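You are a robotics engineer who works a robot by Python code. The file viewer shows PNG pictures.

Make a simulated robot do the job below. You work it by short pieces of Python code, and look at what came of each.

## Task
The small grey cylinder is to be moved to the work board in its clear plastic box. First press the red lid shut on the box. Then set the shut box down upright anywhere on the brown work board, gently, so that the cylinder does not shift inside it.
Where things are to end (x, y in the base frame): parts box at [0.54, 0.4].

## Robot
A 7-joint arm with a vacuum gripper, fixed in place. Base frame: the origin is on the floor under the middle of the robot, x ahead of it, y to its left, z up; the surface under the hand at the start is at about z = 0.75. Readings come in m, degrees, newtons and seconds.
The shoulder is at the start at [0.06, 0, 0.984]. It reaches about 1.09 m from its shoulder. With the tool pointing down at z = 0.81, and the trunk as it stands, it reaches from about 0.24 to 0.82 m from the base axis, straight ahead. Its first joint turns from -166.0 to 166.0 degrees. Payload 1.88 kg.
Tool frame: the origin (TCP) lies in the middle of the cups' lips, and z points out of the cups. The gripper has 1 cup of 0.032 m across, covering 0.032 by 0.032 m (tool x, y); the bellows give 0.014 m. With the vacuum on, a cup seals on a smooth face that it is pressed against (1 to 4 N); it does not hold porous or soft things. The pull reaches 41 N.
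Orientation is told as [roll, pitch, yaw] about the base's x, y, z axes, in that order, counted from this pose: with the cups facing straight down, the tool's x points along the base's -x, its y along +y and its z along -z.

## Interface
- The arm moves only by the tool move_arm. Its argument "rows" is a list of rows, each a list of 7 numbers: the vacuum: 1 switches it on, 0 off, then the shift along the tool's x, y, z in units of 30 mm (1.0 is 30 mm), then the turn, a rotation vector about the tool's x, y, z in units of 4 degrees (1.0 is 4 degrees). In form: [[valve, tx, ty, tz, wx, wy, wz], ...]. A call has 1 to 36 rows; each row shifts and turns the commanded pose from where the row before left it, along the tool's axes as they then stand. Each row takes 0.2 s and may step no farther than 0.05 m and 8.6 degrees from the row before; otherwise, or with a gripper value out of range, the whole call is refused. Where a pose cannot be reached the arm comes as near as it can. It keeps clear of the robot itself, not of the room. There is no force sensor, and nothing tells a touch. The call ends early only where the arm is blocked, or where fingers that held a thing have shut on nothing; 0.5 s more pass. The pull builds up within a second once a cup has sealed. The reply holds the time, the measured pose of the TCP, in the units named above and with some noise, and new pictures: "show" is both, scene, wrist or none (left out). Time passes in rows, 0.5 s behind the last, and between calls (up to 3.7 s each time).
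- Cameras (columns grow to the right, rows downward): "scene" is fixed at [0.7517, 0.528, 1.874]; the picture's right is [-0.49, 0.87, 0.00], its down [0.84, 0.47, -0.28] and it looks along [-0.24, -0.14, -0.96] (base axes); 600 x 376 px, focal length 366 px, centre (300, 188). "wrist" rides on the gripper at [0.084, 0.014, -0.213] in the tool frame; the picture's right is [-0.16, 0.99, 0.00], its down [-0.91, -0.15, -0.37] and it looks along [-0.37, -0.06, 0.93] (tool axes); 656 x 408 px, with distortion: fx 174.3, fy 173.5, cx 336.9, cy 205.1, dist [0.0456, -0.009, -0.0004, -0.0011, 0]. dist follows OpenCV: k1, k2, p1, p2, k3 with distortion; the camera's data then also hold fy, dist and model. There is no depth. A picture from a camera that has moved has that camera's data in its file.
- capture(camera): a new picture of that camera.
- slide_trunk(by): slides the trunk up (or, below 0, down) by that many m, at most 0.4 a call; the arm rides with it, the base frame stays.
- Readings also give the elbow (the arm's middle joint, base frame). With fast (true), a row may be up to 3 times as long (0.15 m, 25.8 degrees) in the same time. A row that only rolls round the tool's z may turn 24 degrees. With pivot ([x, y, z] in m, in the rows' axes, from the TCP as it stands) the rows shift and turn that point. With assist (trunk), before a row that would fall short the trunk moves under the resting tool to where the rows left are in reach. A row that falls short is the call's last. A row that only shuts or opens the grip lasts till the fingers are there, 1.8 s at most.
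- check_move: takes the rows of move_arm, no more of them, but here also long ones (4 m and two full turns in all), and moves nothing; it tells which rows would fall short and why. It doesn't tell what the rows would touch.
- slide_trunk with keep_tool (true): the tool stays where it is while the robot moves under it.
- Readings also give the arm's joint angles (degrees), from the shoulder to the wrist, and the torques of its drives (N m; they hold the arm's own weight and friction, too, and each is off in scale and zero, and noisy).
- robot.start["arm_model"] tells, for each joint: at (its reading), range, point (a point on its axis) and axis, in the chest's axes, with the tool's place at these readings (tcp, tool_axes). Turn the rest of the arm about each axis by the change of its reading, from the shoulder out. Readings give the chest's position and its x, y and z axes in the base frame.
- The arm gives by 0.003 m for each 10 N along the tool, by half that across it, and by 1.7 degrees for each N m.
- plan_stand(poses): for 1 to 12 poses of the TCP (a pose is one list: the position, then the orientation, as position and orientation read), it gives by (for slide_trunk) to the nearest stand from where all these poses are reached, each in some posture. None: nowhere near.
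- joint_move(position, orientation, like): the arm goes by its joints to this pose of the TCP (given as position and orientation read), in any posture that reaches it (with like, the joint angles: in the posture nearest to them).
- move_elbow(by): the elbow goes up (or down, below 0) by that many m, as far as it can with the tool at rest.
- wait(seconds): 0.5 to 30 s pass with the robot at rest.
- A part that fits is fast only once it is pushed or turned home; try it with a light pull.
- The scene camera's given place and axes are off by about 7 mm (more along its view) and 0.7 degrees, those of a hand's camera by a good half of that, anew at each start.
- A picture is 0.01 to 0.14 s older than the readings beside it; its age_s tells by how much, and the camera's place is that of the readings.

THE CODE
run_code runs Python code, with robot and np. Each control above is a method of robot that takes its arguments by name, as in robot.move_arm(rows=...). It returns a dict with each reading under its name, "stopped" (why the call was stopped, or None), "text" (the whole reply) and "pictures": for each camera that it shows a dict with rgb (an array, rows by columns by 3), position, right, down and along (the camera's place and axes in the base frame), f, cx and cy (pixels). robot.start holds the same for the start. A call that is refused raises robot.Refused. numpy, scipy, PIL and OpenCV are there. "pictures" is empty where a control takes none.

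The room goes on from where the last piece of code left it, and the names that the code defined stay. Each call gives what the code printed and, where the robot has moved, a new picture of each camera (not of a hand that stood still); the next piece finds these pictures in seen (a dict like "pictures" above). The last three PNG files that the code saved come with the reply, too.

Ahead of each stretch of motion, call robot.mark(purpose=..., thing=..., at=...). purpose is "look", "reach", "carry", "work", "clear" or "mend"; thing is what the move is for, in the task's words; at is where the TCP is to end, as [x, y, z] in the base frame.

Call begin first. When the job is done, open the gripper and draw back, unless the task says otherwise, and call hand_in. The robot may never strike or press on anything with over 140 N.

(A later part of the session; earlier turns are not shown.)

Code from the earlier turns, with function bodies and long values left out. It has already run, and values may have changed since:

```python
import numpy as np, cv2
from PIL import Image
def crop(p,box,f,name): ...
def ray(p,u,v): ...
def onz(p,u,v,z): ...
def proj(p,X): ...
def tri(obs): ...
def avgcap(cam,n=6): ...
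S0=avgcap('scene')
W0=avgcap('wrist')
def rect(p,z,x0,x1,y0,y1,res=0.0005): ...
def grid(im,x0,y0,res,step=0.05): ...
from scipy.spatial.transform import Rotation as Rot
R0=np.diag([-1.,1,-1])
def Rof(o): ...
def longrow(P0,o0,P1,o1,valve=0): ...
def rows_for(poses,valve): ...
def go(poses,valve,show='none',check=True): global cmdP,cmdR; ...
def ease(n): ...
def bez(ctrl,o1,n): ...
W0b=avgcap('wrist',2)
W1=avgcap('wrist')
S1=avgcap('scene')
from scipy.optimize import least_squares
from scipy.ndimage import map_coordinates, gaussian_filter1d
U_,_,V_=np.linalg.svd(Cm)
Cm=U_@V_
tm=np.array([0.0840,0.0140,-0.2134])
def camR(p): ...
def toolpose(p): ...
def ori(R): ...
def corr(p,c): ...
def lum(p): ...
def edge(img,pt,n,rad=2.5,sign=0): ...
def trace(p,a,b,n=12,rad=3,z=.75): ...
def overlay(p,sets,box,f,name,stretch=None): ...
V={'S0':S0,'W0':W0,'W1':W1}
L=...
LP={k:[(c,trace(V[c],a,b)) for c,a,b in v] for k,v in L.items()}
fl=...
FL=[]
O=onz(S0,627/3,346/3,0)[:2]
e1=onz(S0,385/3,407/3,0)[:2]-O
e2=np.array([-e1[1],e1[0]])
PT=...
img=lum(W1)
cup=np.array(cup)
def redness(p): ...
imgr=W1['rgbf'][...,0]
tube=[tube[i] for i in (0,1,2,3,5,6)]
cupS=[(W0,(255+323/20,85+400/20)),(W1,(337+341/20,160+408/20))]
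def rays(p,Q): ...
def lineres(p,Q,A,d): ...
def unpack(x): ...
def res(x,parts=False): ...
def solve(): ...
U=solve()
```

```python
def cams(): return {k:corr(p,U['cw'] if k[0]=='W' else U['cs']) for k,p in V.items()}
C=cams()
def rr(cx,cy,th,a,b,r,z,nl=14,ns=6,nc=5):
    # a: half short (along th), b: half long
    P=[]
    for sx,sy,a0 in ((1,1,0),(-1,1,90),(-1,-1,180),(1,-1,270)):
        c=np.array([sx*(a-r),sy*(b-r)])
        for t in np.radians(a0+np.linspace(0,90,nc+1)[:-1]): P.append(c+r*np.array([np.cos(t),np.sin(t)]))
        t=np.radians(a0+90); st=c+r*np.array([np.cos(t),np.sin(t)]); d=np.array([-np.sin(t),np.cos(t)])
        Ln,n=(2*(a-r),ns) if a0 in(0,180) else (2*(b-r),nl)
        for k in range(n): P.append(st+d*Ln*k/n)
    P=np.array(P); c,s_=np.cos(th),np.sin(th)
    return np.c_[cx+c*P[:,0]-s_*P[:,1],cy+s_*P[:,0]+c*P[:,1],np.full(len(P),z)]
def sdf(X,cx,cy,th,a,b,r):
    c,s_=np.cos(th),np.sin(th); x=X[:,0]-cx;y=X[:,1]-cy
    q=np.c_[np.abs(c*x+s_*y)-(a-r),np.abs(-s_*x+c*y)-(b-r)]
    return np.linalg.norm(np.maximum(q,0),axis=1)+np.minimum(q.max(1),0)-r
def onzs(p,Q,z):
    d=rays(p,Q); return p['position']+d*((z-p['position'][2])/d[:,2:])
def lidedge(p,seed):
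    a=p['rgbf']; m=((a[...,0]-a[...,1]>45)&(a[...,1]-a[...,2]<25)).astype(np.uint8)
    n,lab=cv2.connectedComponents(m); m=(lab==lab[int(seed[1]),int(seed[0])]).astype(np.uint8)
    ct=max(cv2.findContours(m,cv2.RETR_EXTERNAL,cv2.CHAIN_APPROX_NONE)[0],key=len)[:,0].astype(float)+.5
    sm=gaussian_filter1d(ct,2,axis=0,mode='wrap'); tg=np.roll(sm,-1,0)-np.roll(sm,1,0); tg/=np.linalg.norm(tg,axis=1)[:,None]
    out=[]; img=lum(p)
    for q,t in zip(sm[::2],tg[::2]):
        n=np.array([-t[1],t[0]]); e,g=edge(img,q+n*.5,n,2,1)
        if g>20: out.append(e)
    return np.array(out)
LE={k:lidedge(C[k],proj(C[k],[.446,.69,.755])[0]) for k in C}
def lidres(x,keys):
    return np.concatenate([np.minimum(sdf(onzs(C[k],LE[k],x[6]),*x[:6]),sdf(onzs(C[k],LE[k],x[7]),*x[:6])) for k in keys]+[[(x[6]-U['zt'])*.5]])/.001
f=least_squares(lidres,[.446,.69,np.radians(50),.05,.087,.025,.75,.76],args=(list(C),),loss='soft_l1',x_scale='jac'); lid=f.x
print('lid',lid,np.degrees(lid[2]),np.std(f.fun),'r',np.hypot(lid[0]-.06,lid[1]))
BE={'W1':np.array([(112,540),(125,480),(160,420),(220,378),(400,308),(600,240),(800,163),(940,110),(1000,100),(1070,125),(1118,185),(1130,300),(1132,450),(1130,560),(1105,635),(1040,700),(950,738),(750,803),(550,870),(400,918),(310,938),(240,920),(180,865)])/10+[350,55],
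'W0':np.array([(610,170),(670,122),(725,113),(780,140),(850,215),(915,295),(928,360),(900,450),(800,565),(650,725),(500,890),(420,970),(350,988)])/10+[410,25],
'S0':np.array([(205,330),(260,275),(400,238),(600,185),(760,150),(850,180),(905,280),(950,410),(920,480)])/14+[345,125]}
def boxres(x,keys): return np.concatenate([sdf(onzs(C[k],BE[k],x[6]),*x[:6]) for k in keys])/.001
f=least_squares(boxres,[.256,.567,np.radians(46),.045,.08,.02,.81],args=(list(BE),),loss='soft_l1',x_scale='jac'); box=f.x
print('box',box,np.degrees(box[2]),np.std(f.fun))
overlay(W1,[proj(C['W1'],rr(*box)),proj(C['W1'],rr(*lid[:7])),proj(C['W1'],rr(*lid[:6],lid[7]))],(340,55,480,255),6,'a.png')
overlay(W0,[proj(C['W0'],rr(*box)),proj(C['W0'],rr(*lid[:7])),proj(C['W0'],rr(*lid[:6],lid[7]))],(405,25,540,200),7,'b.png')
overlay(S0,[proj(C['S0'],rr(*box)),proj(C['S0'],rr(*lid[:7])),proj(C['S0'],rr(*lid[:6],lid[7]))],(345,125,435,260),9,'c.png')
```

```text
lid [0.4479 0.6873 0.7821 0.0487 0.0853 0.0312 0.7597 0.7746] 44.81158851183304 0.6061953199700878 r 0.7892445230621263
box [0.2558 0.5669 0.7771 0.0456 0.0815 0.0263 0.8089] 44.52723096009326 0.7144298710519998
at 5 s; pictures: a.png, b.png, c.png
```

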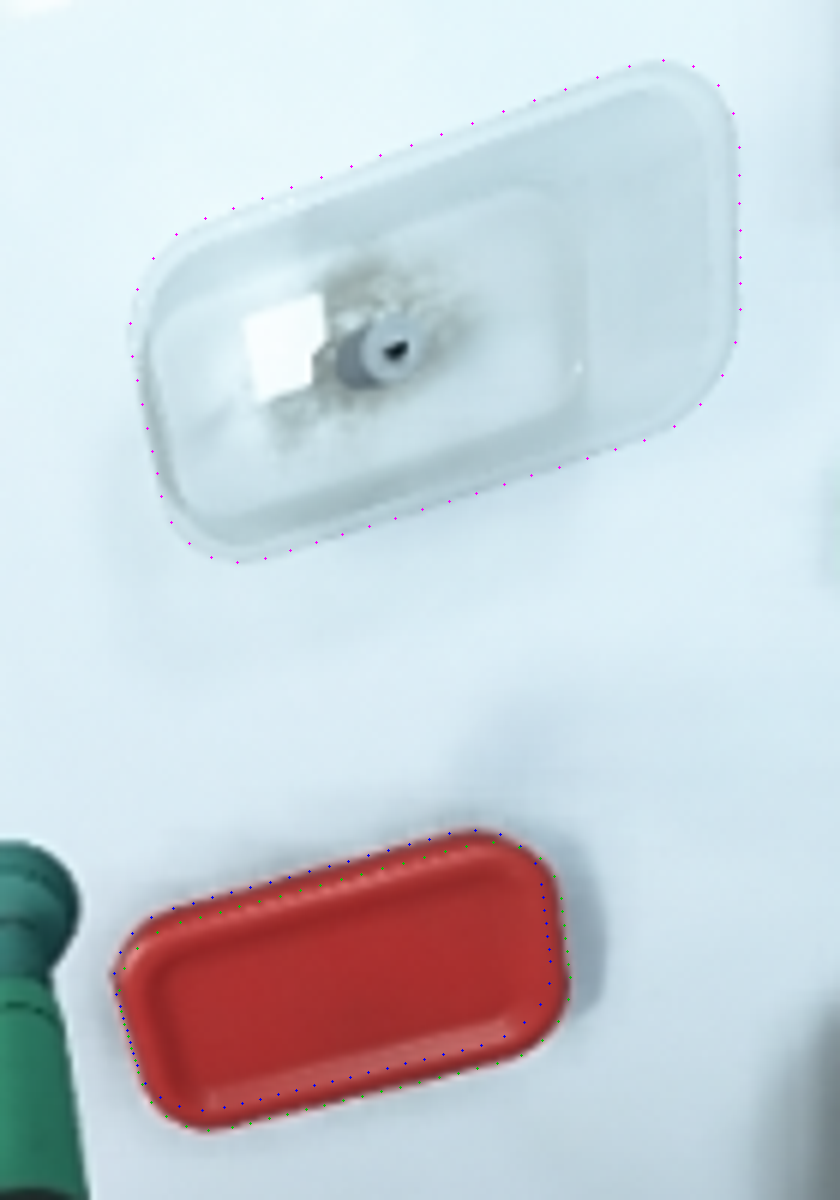

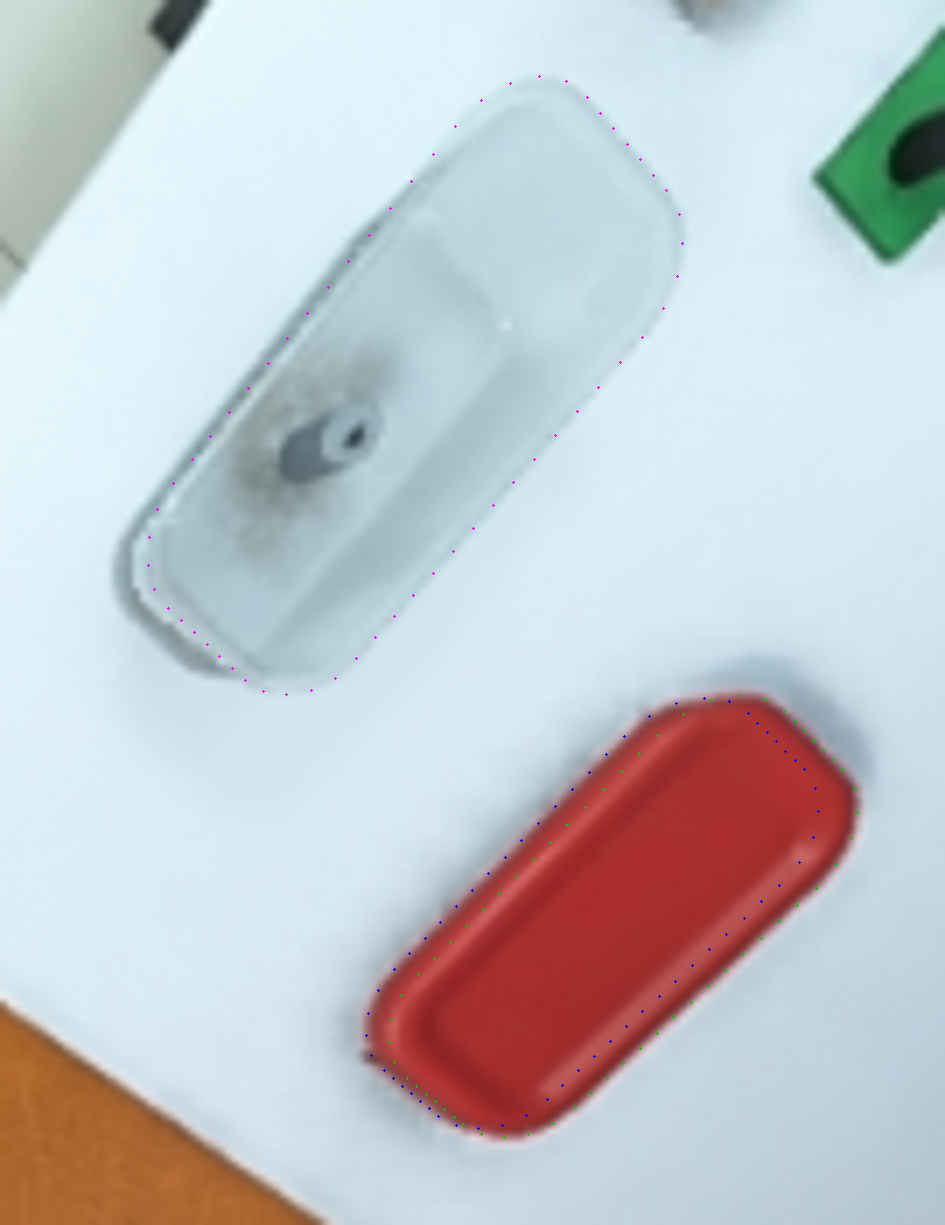

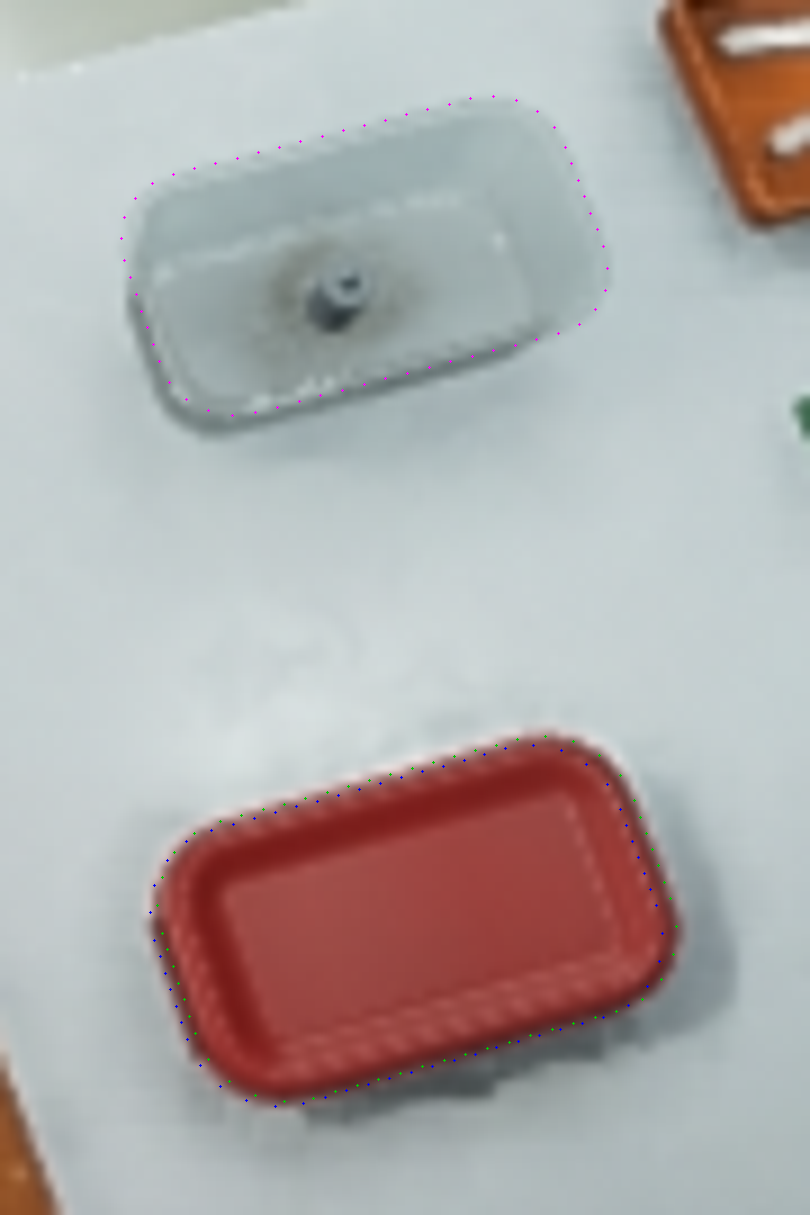

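```python
u=(lid[:2]-[.06,0]);u/=np.linalg.norm(u)
h=np.array([.06,0])+u*.772
robot.mark(purpose='reach',thing='red lid',at=[0.444,0.680,0.768])
r=go(bez([[h[0]-.008,h[1]-.03,.86],[h[0],h[1],.80]],[0,0,54],12),0)
W2=avgcap('wrist'); S2=avgcap('scene')
print([toolpose(p)[0] for p in W2['all']],ori(toolpose(W2)[1]))
V['W2']=W2; C=cams()
overlay(W2,[proj(C['W2'],rr(*box)),proj(C['W2'],rr(*lid[:7])),proj(C['W2'],rr(*lid[:6],lid[7]))],(0,0,656,408),3,'a.png')
overlay(W2,[proj(C['W2'],rr(*box)),proj(C['W2'],rr(*lid[:7])),proj(C['W2'],rr(*lid[:6],lid[7]))],(265,145,425,255),8,'b.png')
```

```text
cmd [0.4395 0.6723 0.8   ] stopped None
time: 8.1
position: [0.4374, 0.6718, 0.7998]
orientation: [-0.1, 0.2, 53.6]
joint angles: [-60.5, 73.5, -3.3, 34.8, -26.4, 89.4, -19.5]
joint torques: [0.51, -33.23, -20.87, -10.63, 0.0, -0.14, -0.01]
elbow: [0.2513, 0.3421, 1.166]
joints allow a turn about the tool's z of: [190.0, -150.0]
trunk travel left (down, up): [-0.527, 0.063]
chest position: [0.0005, 0.0031, 1.0834]
chest axes: [[1.0, 0.0, -0.0004], [0.0, 1.0, -0.0018], [0.0004, 0.0018, 1.0]]
[array([0.4391, 0.6714, 0.8007]), array([0.4391, 0.6714, 0.8007]), array([0.4391, 0.6714, 0.8007]), array([0.4391, 0.6714, 0.8007]), array([0.4391, 0.6714, 0.8007]), array([0.4391, 0.6714, 0.8007])] [-0.0686  0.2838 53.7397]
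at 8 s; pictures: scene, wrist, a.png, b.png
```

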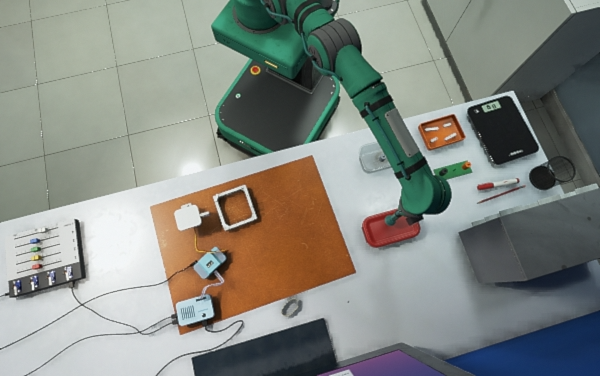

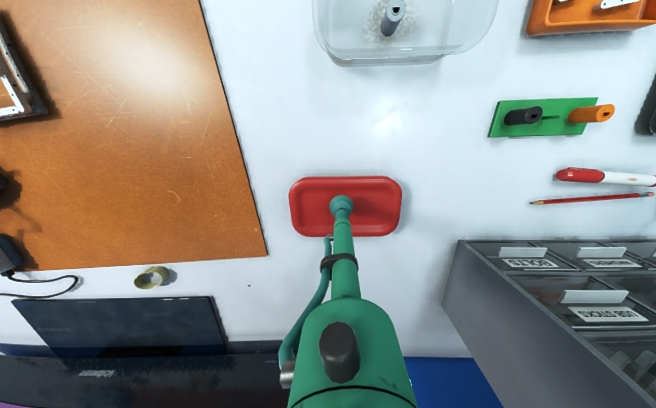

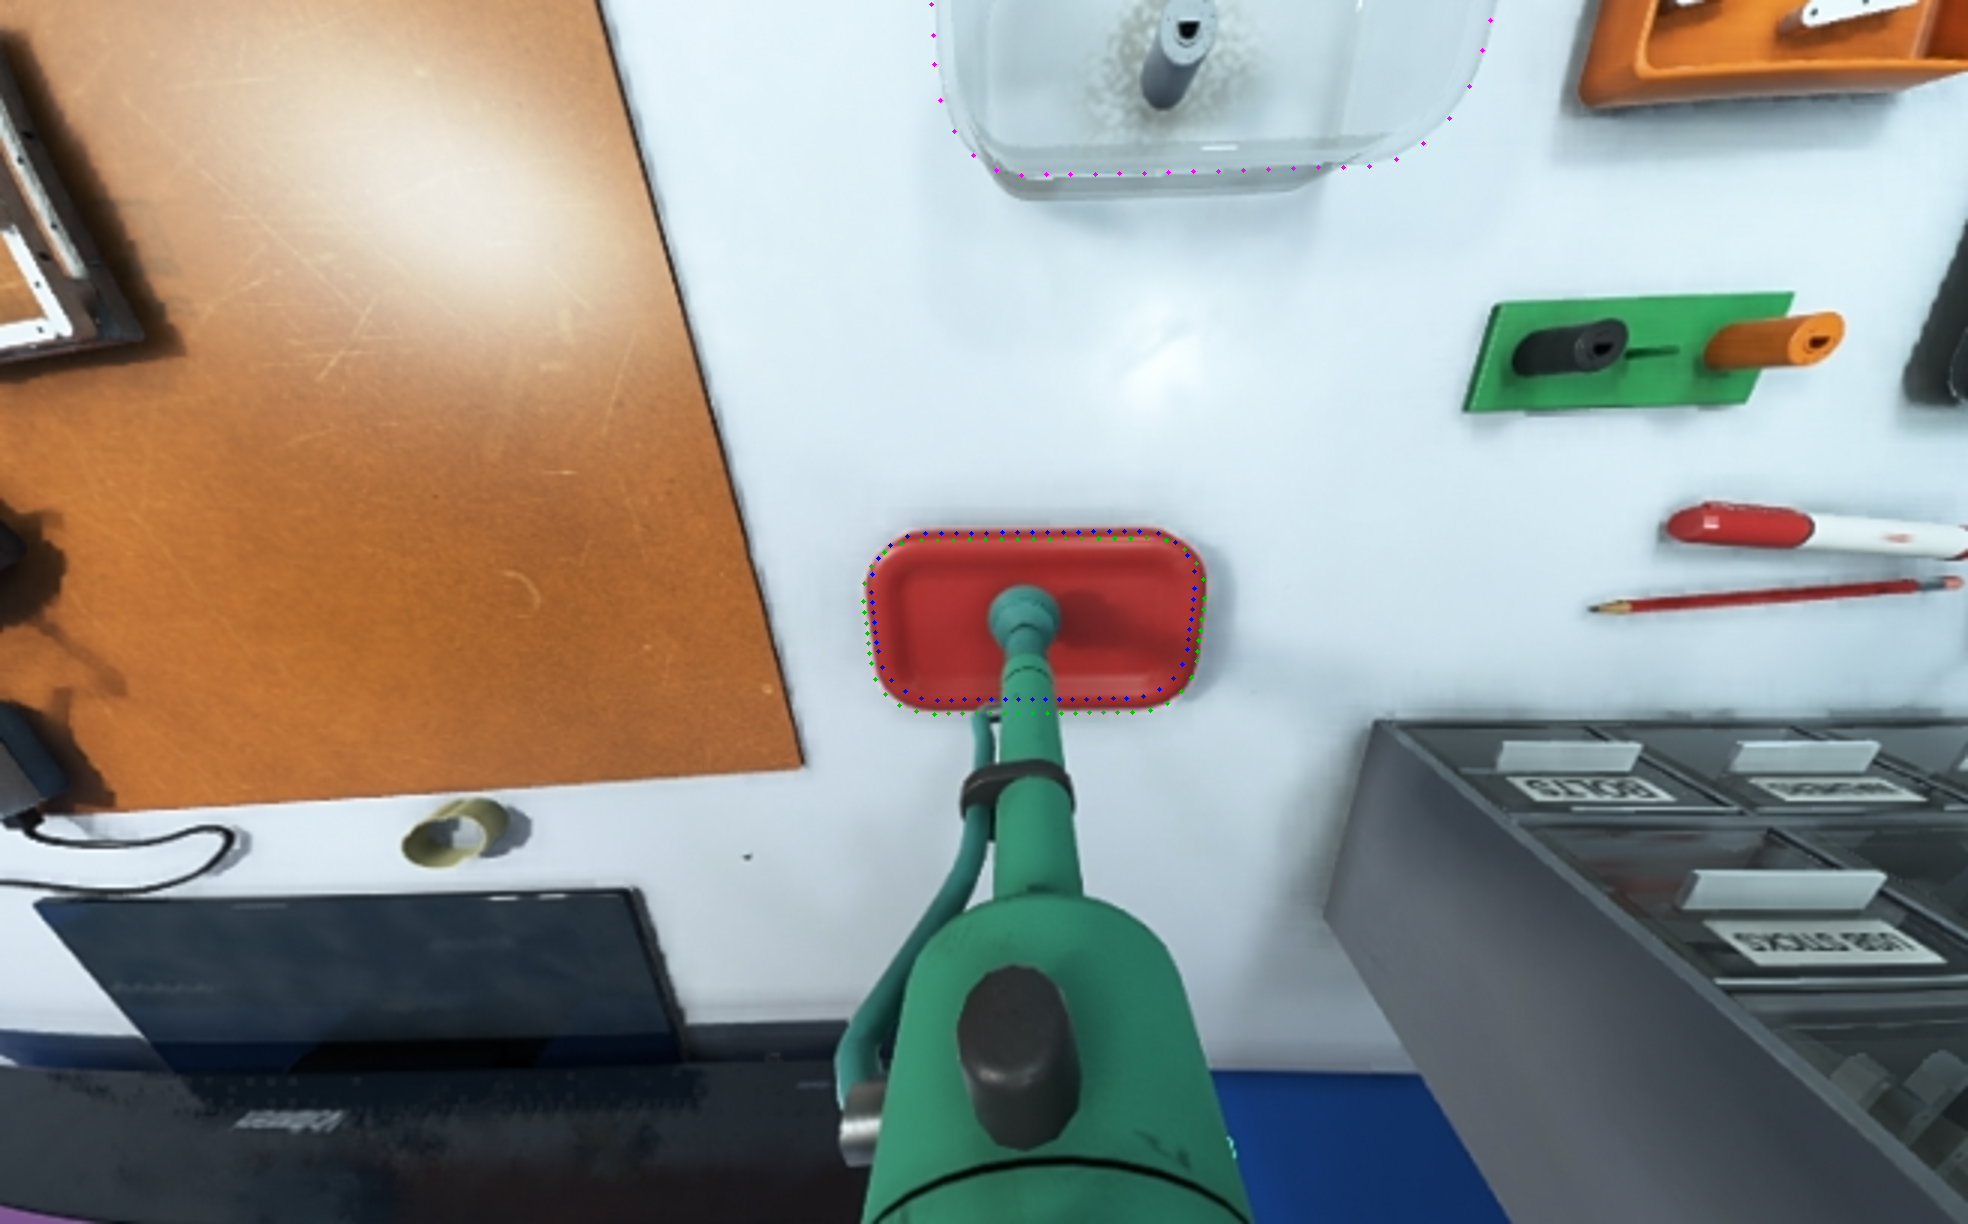

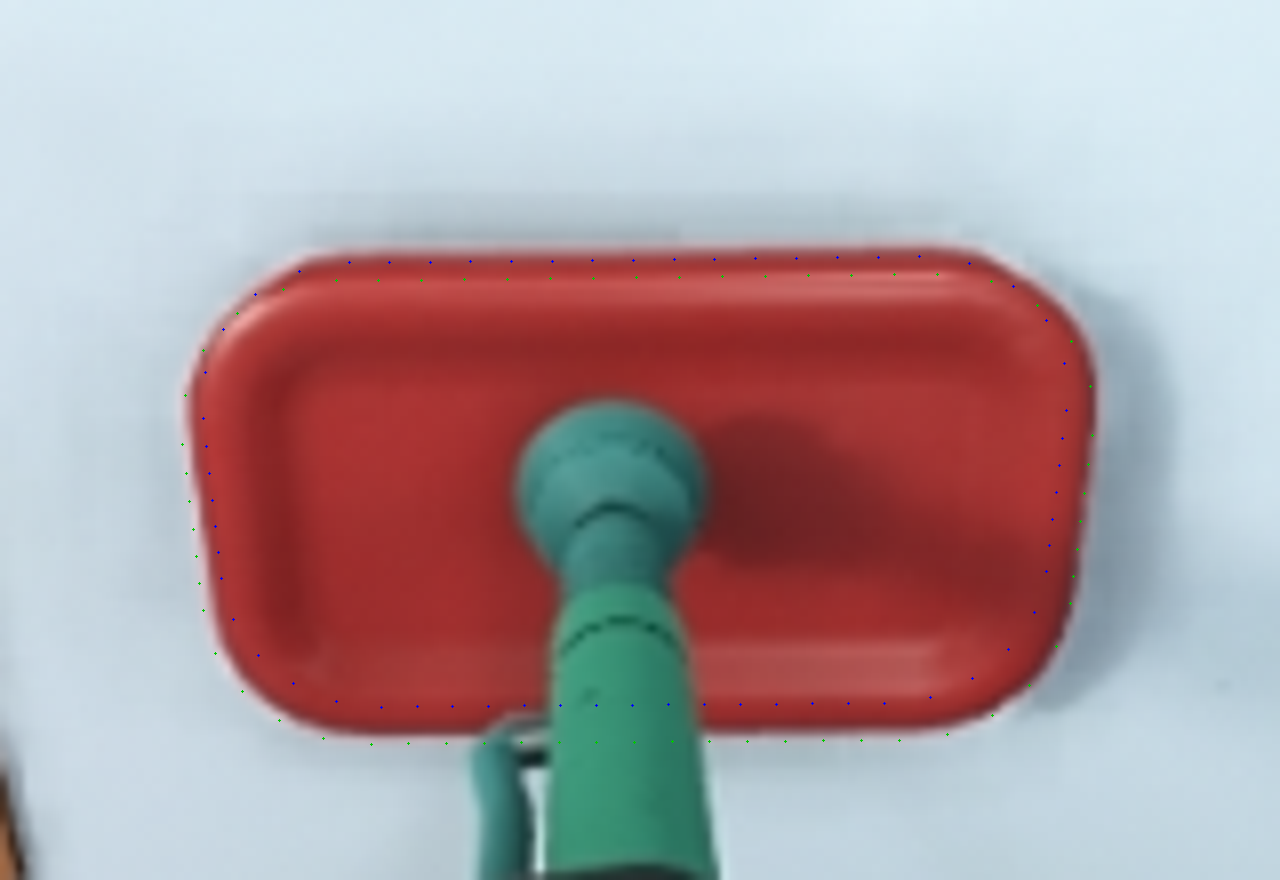

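```python
def trace2(p,img,a,b,n=12,rad=3,sign=0,z=.75):
    A,B=onz(p,*a,z),onz(p,*b,z); out=[]
    for t in np.linspace(0,1,n):
        X=A+(B-A)*t; q=proj(p,[X,X+(B-A)*1e-3]); d=q[1]-q[0]; d/=np.linalg.norm(d)
        out.append(edge(img,q[0],np.array([-d[1],d[0]]),rad,sign)[0])
    return np.array(out)
LP['bfar'].append(('W2',trace(W2,(35,269.5),(262,256))))
LP['bright'].append(('W2',trace2(W2,W2['rgbf'][...,0],(200,5),(266,250),sign=1)))
def blob(p,q,r=2):
    img=lum(p); x,y=int(q[0]),int(q[1]); a=img[y-r:y+r+1,x-r:x+r+1]; w=np.clip(np.median(a)-a-3,0,None); yy,xx=np.mgrid[y-r:y+r+1,x-r:x+r+1]
    return ((w*xx).sum()/w.sum()+.5,(w*yy).sum()/w.sum()+.5)
PT['pencil']['W2']=(1587/3,609/3); PT['blk']['W2']=(1602/3,345/3); PT['org']['W2']=(1817/3,339/3); PT['cyl']['W2']=(1188/3,27/3); PT['arc']['W2']=(528/3,583/3)
PT['speck']={'S0':blob(S0,(1045/3,905/3)),'W0':blob(W0,(1414/3,699/3)),'W2':blob(W2,(747/3,857/3))}
U=solve(); C=cams()
LE['W2']=lidedge(C['W2'],(310,205))
q=LE['W2']; LE['W2']=q[~((q[:,0]>321)&(q[:,0]<357)&(q[:,1]>190))]
f=least_squares(lidres,lid,args=(list(C),),loss='soft_l1',x_scale='jac'); lid=f.x
print('lid',lid,np.degrees(lid[2]),np.std(f.fun),'r',np.hypot(lid[0]-.06,lid[1]))
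f=least_squares(boxres,box,args=(list(BE),),loss='soft_l1',x_scale='jac'); box=f.x
print('box',box,np.degrees(box[2]),np.std(f.fun))
overlay(W2,[proj(C['W2'],rr(*box))],(300,0,510,80),8,'a.png',(130,255))
def rect2(p,z,c,th,a,b,res=.00025):
    xs=np.arange(-a,a,res)+res/2; ys=np.arange(-b,b,res)+res/2; X,Y=np.meshgrid(xs,ys,indexing='ij'); co,si=np.cos(th),np.sin(th)
    uv=proj(p,np.c_[(c[0]+co*X-si*Y).ravel(),(c[1]+si*X+co*Y).ravel(),np.full(X.size,z)])-.5
    return np.clip(cv2.remap(p['rgbf'].astype(np.float32),uv[:,0].reshape(X.shape).astype(np.float32),uv[:,1].reshape(X.shape).astype(np.float32),cv2.INTER_CUBIC),0,255).astype(np.uint8)
ims=[grid(rect2(C[k],.768,lid,lid[2],.06,.10),-.06,-.1,.00025,.02) for k in C]
Image.fromarray(np.vstack([np.hstack(ims[:2]),np.hstack(ims[2:])])).save('b.png')
u=(lid[:2]-[.06,0]);u/=np.linalg.norm(u)
for r_ in (.778,.781,.783,.785,.787,.79):
    h=np.array([.06,0])+u*r_
    print(r_,h,robot.check_move(rows=rows_for(bez([[h[0],h[1],.785],[h[0],h[1],.762]],None,6),0)[0])['text'])
```

```text
cw [ 0.0084 -0.0046 -0.001  -0.0051 -0.0009 -0.0087] +- [0.0017 0.0014 0.0023 0.0003 0.0006 0.0015]
cs [-0.0036  0.0124 -0.0029 -0.0051  0.0016 -0.0043] +- [0.0015 0.0016 0.0024 0.0018 0.0016 0.0023]
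zt 0.7472 +- 0.002
zb 0.7539 +- 0.0016
tl [0.7848 0.4607] +- [0.0025 0.0008]
bd [ 0.8395  0.5054  0.9036 -0.021  -0.5613] +- [0.0028 0.0007 0.001  0.0019 0.0023]
fl [ 0.1623 -0.3681  0.3201 -0.3194] +- [0.0033 0.0022 0.0009 0.001 ]
rc 0.0161 +- 0.0003
pts [[0.2403 0.8958 0.7513]
 [0.256  0.5663 0.7828]
 [0.2051 0.7548 0.7848]
 [0.1488 0.8117 0.7847]
 [0.6202 0.4846 0.7534]
 [0.705  0.6756 0.75  ]] +- 
pv [[-0.0002  0.0003  0.0001  0.0002 -0.0001  0.0001]
 [ 0.001  -0.      0.0001 -0.0002 -0.0002 -0.0003]
 [-0.0003 -0.0001 -0.0002 -0.      0.0001  0.0001]] +- 
{'prior': 0.86, 'pv': 0.42, 'tfront': 0.25, 'bnear': 0.17, 'bright': 0.23, 'bfar': 0.16, 'bleft': 0.16, 'floor': 1.06, 'pts': 0.44, 'cup': 0.16, 'tube': 0.61, 'cupS': 0.56}
lid [0.4469 0.6871 0.7846 0.049  0.0852 0.0312 0.7605 0.7739] 44.95403910045174 0.7266913568550056 r 0.7885612885216674
box [0.2556 0.5665 0.7795 0.0456 0.0815 0.0263 0.8085] 44.65942809433463 0.7686390463655295
0.778 [0.4417 0.6779] every row is in reach
0.781 [0.4431 0.6806] every row is in reach
0.783 [0.4441 0.6823] every row is in reach
0.785 [0.4451 0.684 ] every row is in reach
0.787 [0.4461 0.6858] every row is in reach
0.79 [0.4476 0.6884] would fall short: row 5 (row 5: the arm is stretched; short by 0.009 m and 0.0 degrees; no clear posture reaches the last pose from here; it does with the tool turned by [15.0, 2.0, 0.0] degrees about the base axes; with assist the robot looks for a place from which the rows are in reach)
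at 8 s; pictures: scene, wrist, a.png, b.png
```

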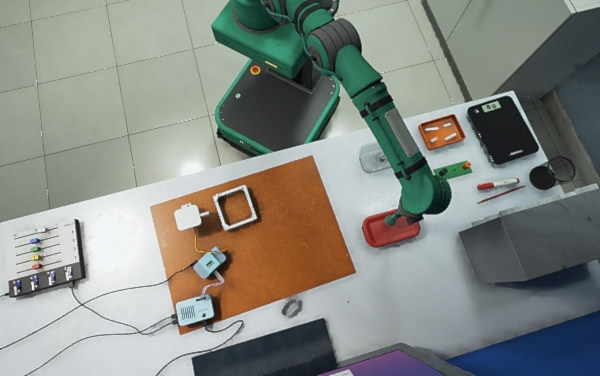

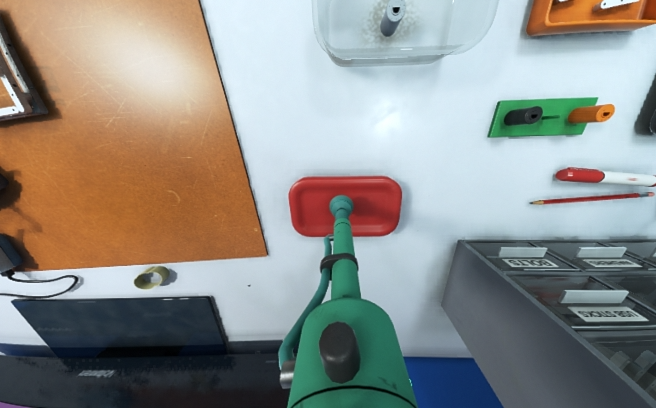

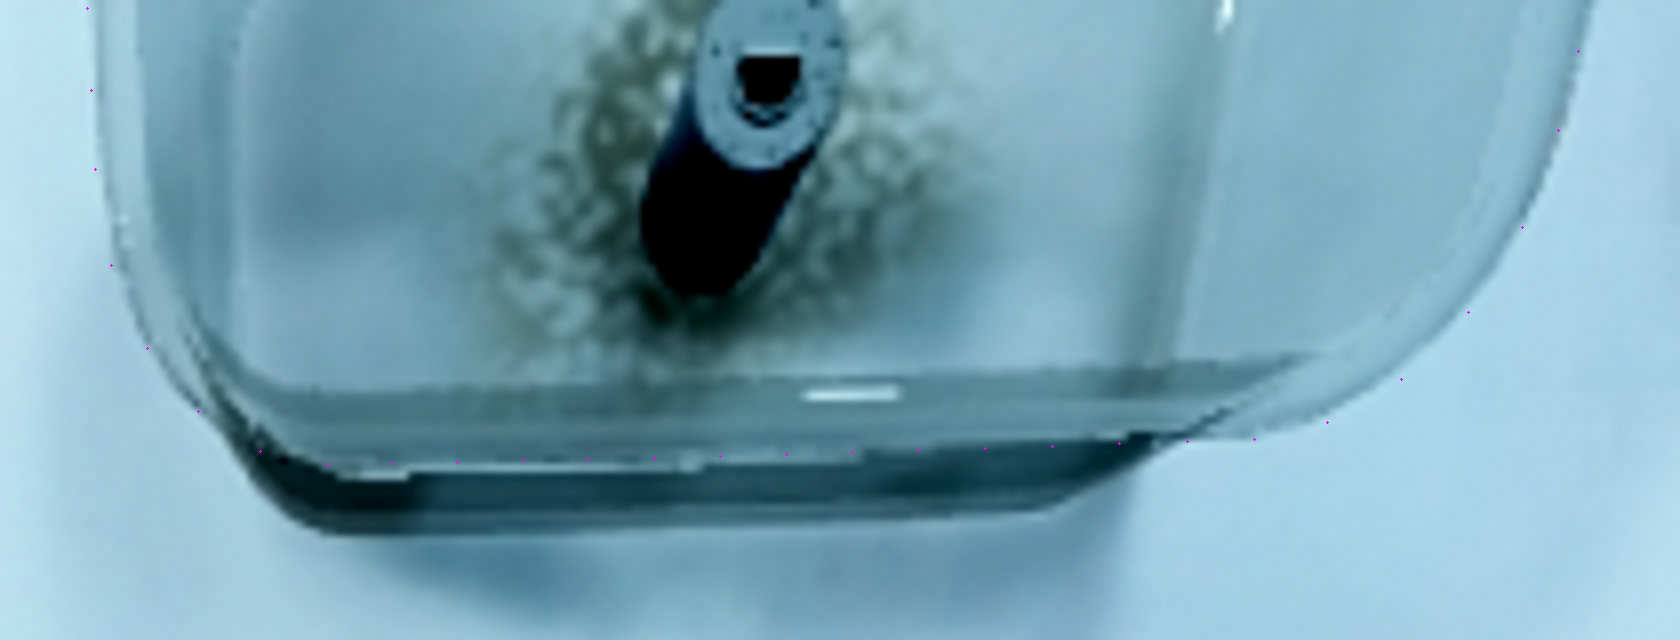

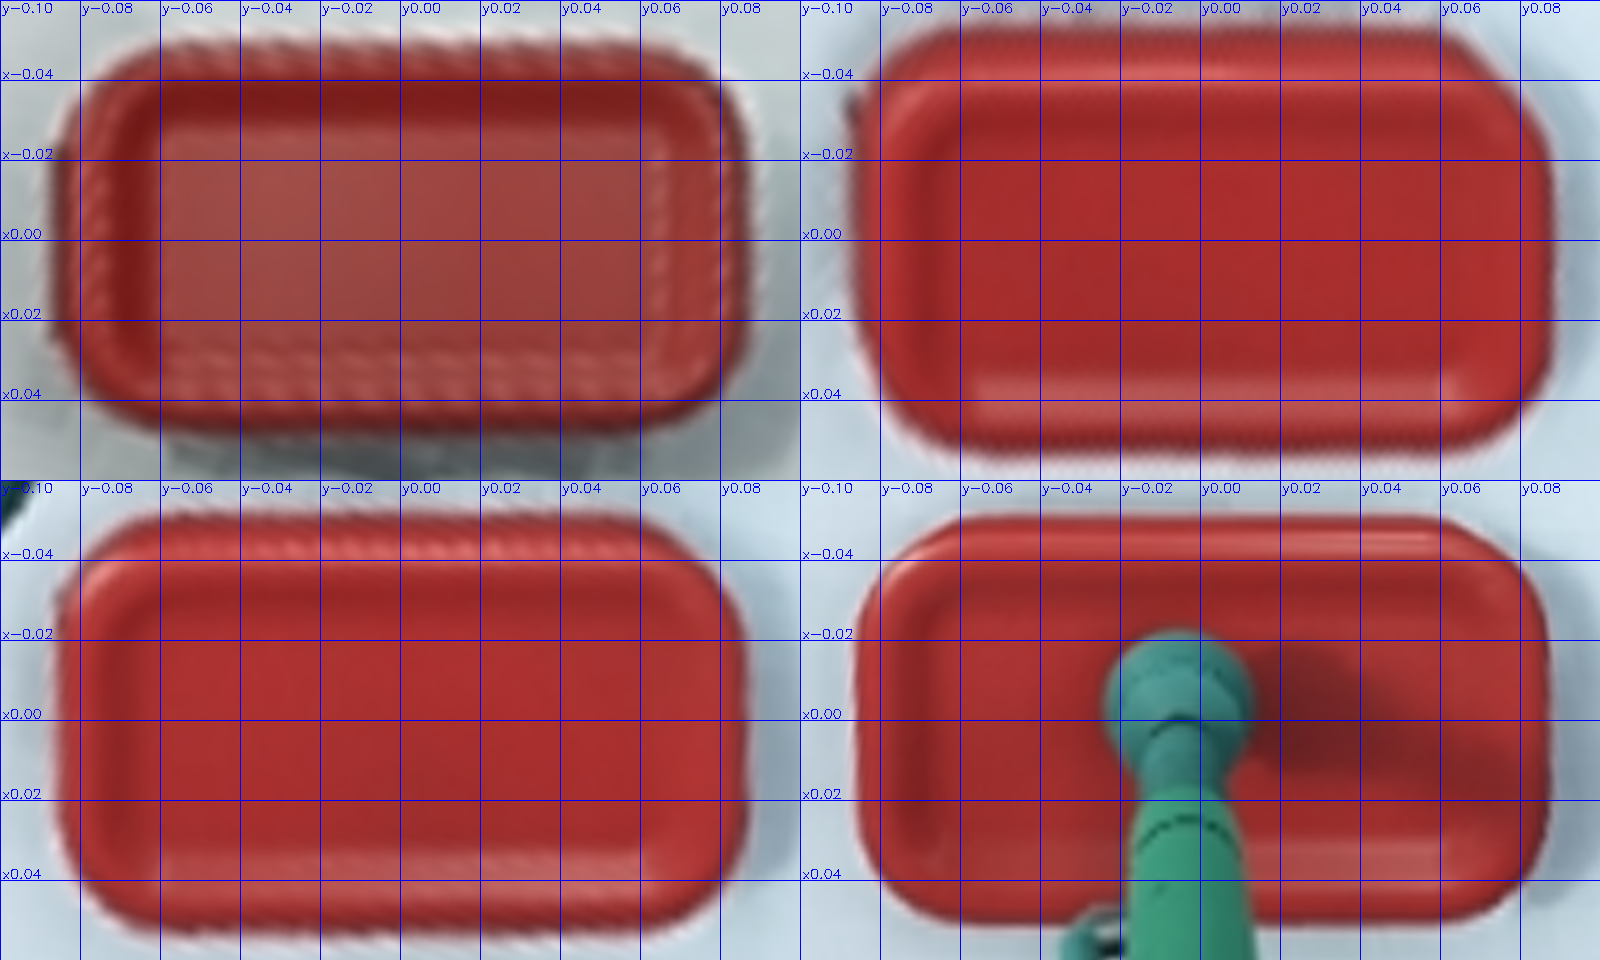

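```python
g=[0.4447,0.6828]
robot.mark(purpose='reach',thing='red lid',at=[g[0],g[1],0.766])
ps=bez([[g[0],g[1],.792],[g[0],g[1],.783],[g[0],g[1],.766]],None,8)
ps+= [ps[-1]]*3
r=go(ps,[0]*5+[1]*6)
W3=avgcap('wrist'); S3=avgcap('scene')
P,R=toolpose(W3); print(P,ori(R))
C3=corr(W3,U['cw'])
overlay(W3,[proj(C3,rr(*lid[:7])),proj(C3,rr(*lid[:6],lid[7]))],(265,145,425,255),8,'b.png')
```

```text
cmd [0.4447 0.6828 0.766 ] stopped None
time: 10.4
position: [0.4421, 0.6836, 0.7713]
orientation: [-0.2, -0.1, 54.2]
joint angles: [-60.7, 84.1, -7.2, 23.8, -28.6, 94.7, -22.1]
joint torques: [0.06, 4.54, 7.92, 8.47, 0.15, -0.05, 0.06]
elbow: [0.2542, 0.3491, 1.111]
joints allow a turn about the tool's z of: [200.0, -150.0]
trunk travel left (down, up): [-0.527, 0.063]
chest position: [-0.0007, -0.0004, 1.0839]
chest axes: [[1.0, 0.0, 0.0008], [0.0, 1.0, 0.0], [-0.0008, 0.0, 1.0]]
[0.4446 0.6812 0.7714] [-0.0987 -0.1    54.3049]
at 10 s; pictures: scene, wrist, b.png
```

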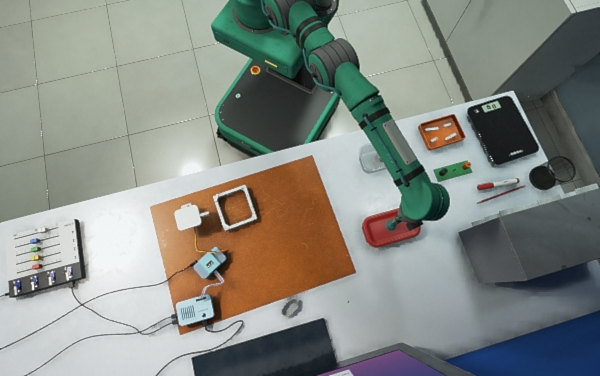

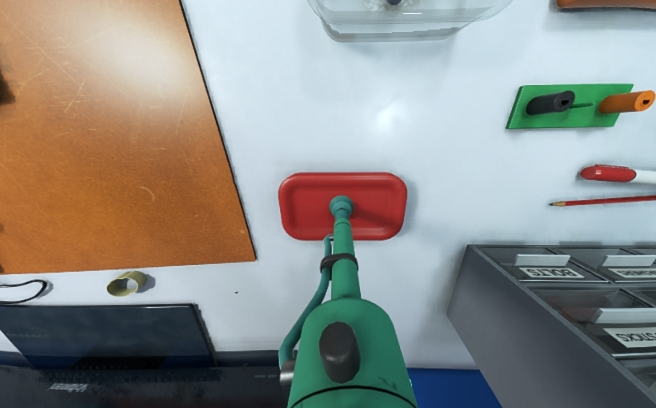

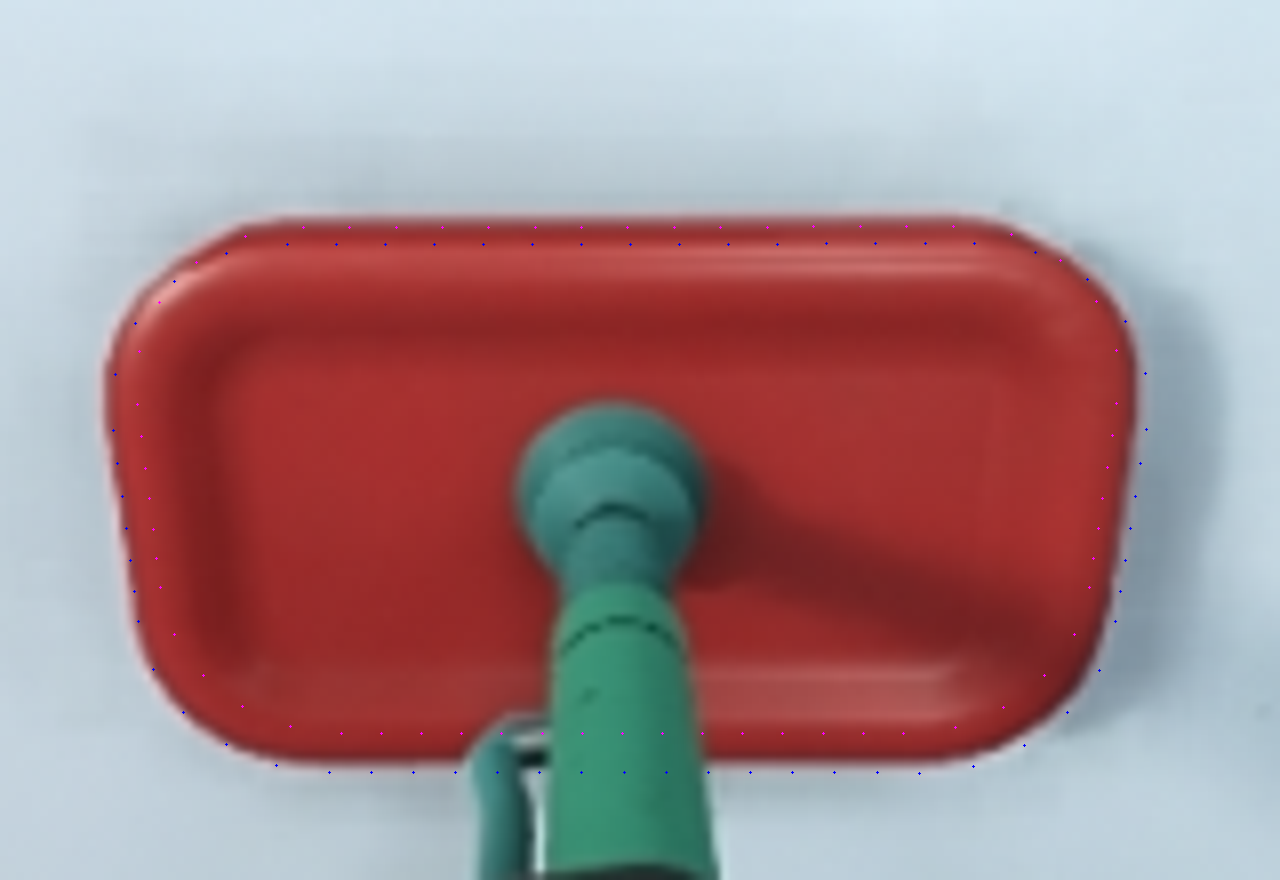

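```python
ex=np.array([np.cos(box[2]),np.sin(box[2])]); ey=np.array([-ex[1],ex[0]])
m=box[:2]+.095*ex-.02*ey
robot.mark(purpose='carry',thing='red lid',at=[0.253,0.562,0.822])
a_=np.array(g)-u*.004; b_=np.array(g)+(m-g)*.35
ps=bez([[a_[0],a_[1],.81],[b_[0],b_[1],.858],[m[0],m[1],.858]],None,12)
r=go(ps,1,show='wrist')
print('cam-based pose in reply',toolpose(r['pictures']['wrist'])[0])
W4=avgcap('wrist'); S4=avgcap('scene')
P,R=toolpose(W4); print(P,ori(R))
C4=corr(W4,U['cw'])
overlay(W4,[proj(C4,rr(*box))],(255,70,445,255),7,'a.png')
overlay(W4,[proj(C4,rr(*box))],(270,80,440,185),9,'b.png',(130,255))
```

```text
cmd [0.3372 0.619  0.858 ] stopped None
time: 14.0
position: [0.3367, 0.6188, 0.8595]
orientation: [-0.2, 0.1, 54.2]
joint angles: [-65.9, 44.4, 9.0, 64.9, -20.3, 72.7, -8.5]
joint torques: [0.34, 0.17, 3.11, 5.03, 0.07, -0.19, 0.02]
elbow: [0.1891, 0.2894, 1.3098]
joints allow a turn about the tool's z of: [180.0, -160.0]
trunk travel left (down, up): [-0.527, 0.063]
chest position: [-0.0005, 0.0001, 1.0838]
chest axes: [[1.0, 0.0, 0.0005], [0.0, 1.0, -0.0004], [-0.0005, 0.0004, 1.0]]
cam-based pose in reply [0.3367 0.6179 0.8591]
[0.3367 0.6179 0.8591] [-0.1852  0.0814 54.1181]
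at 14 s; pictures: scene, wrist, a.png, b.png
```

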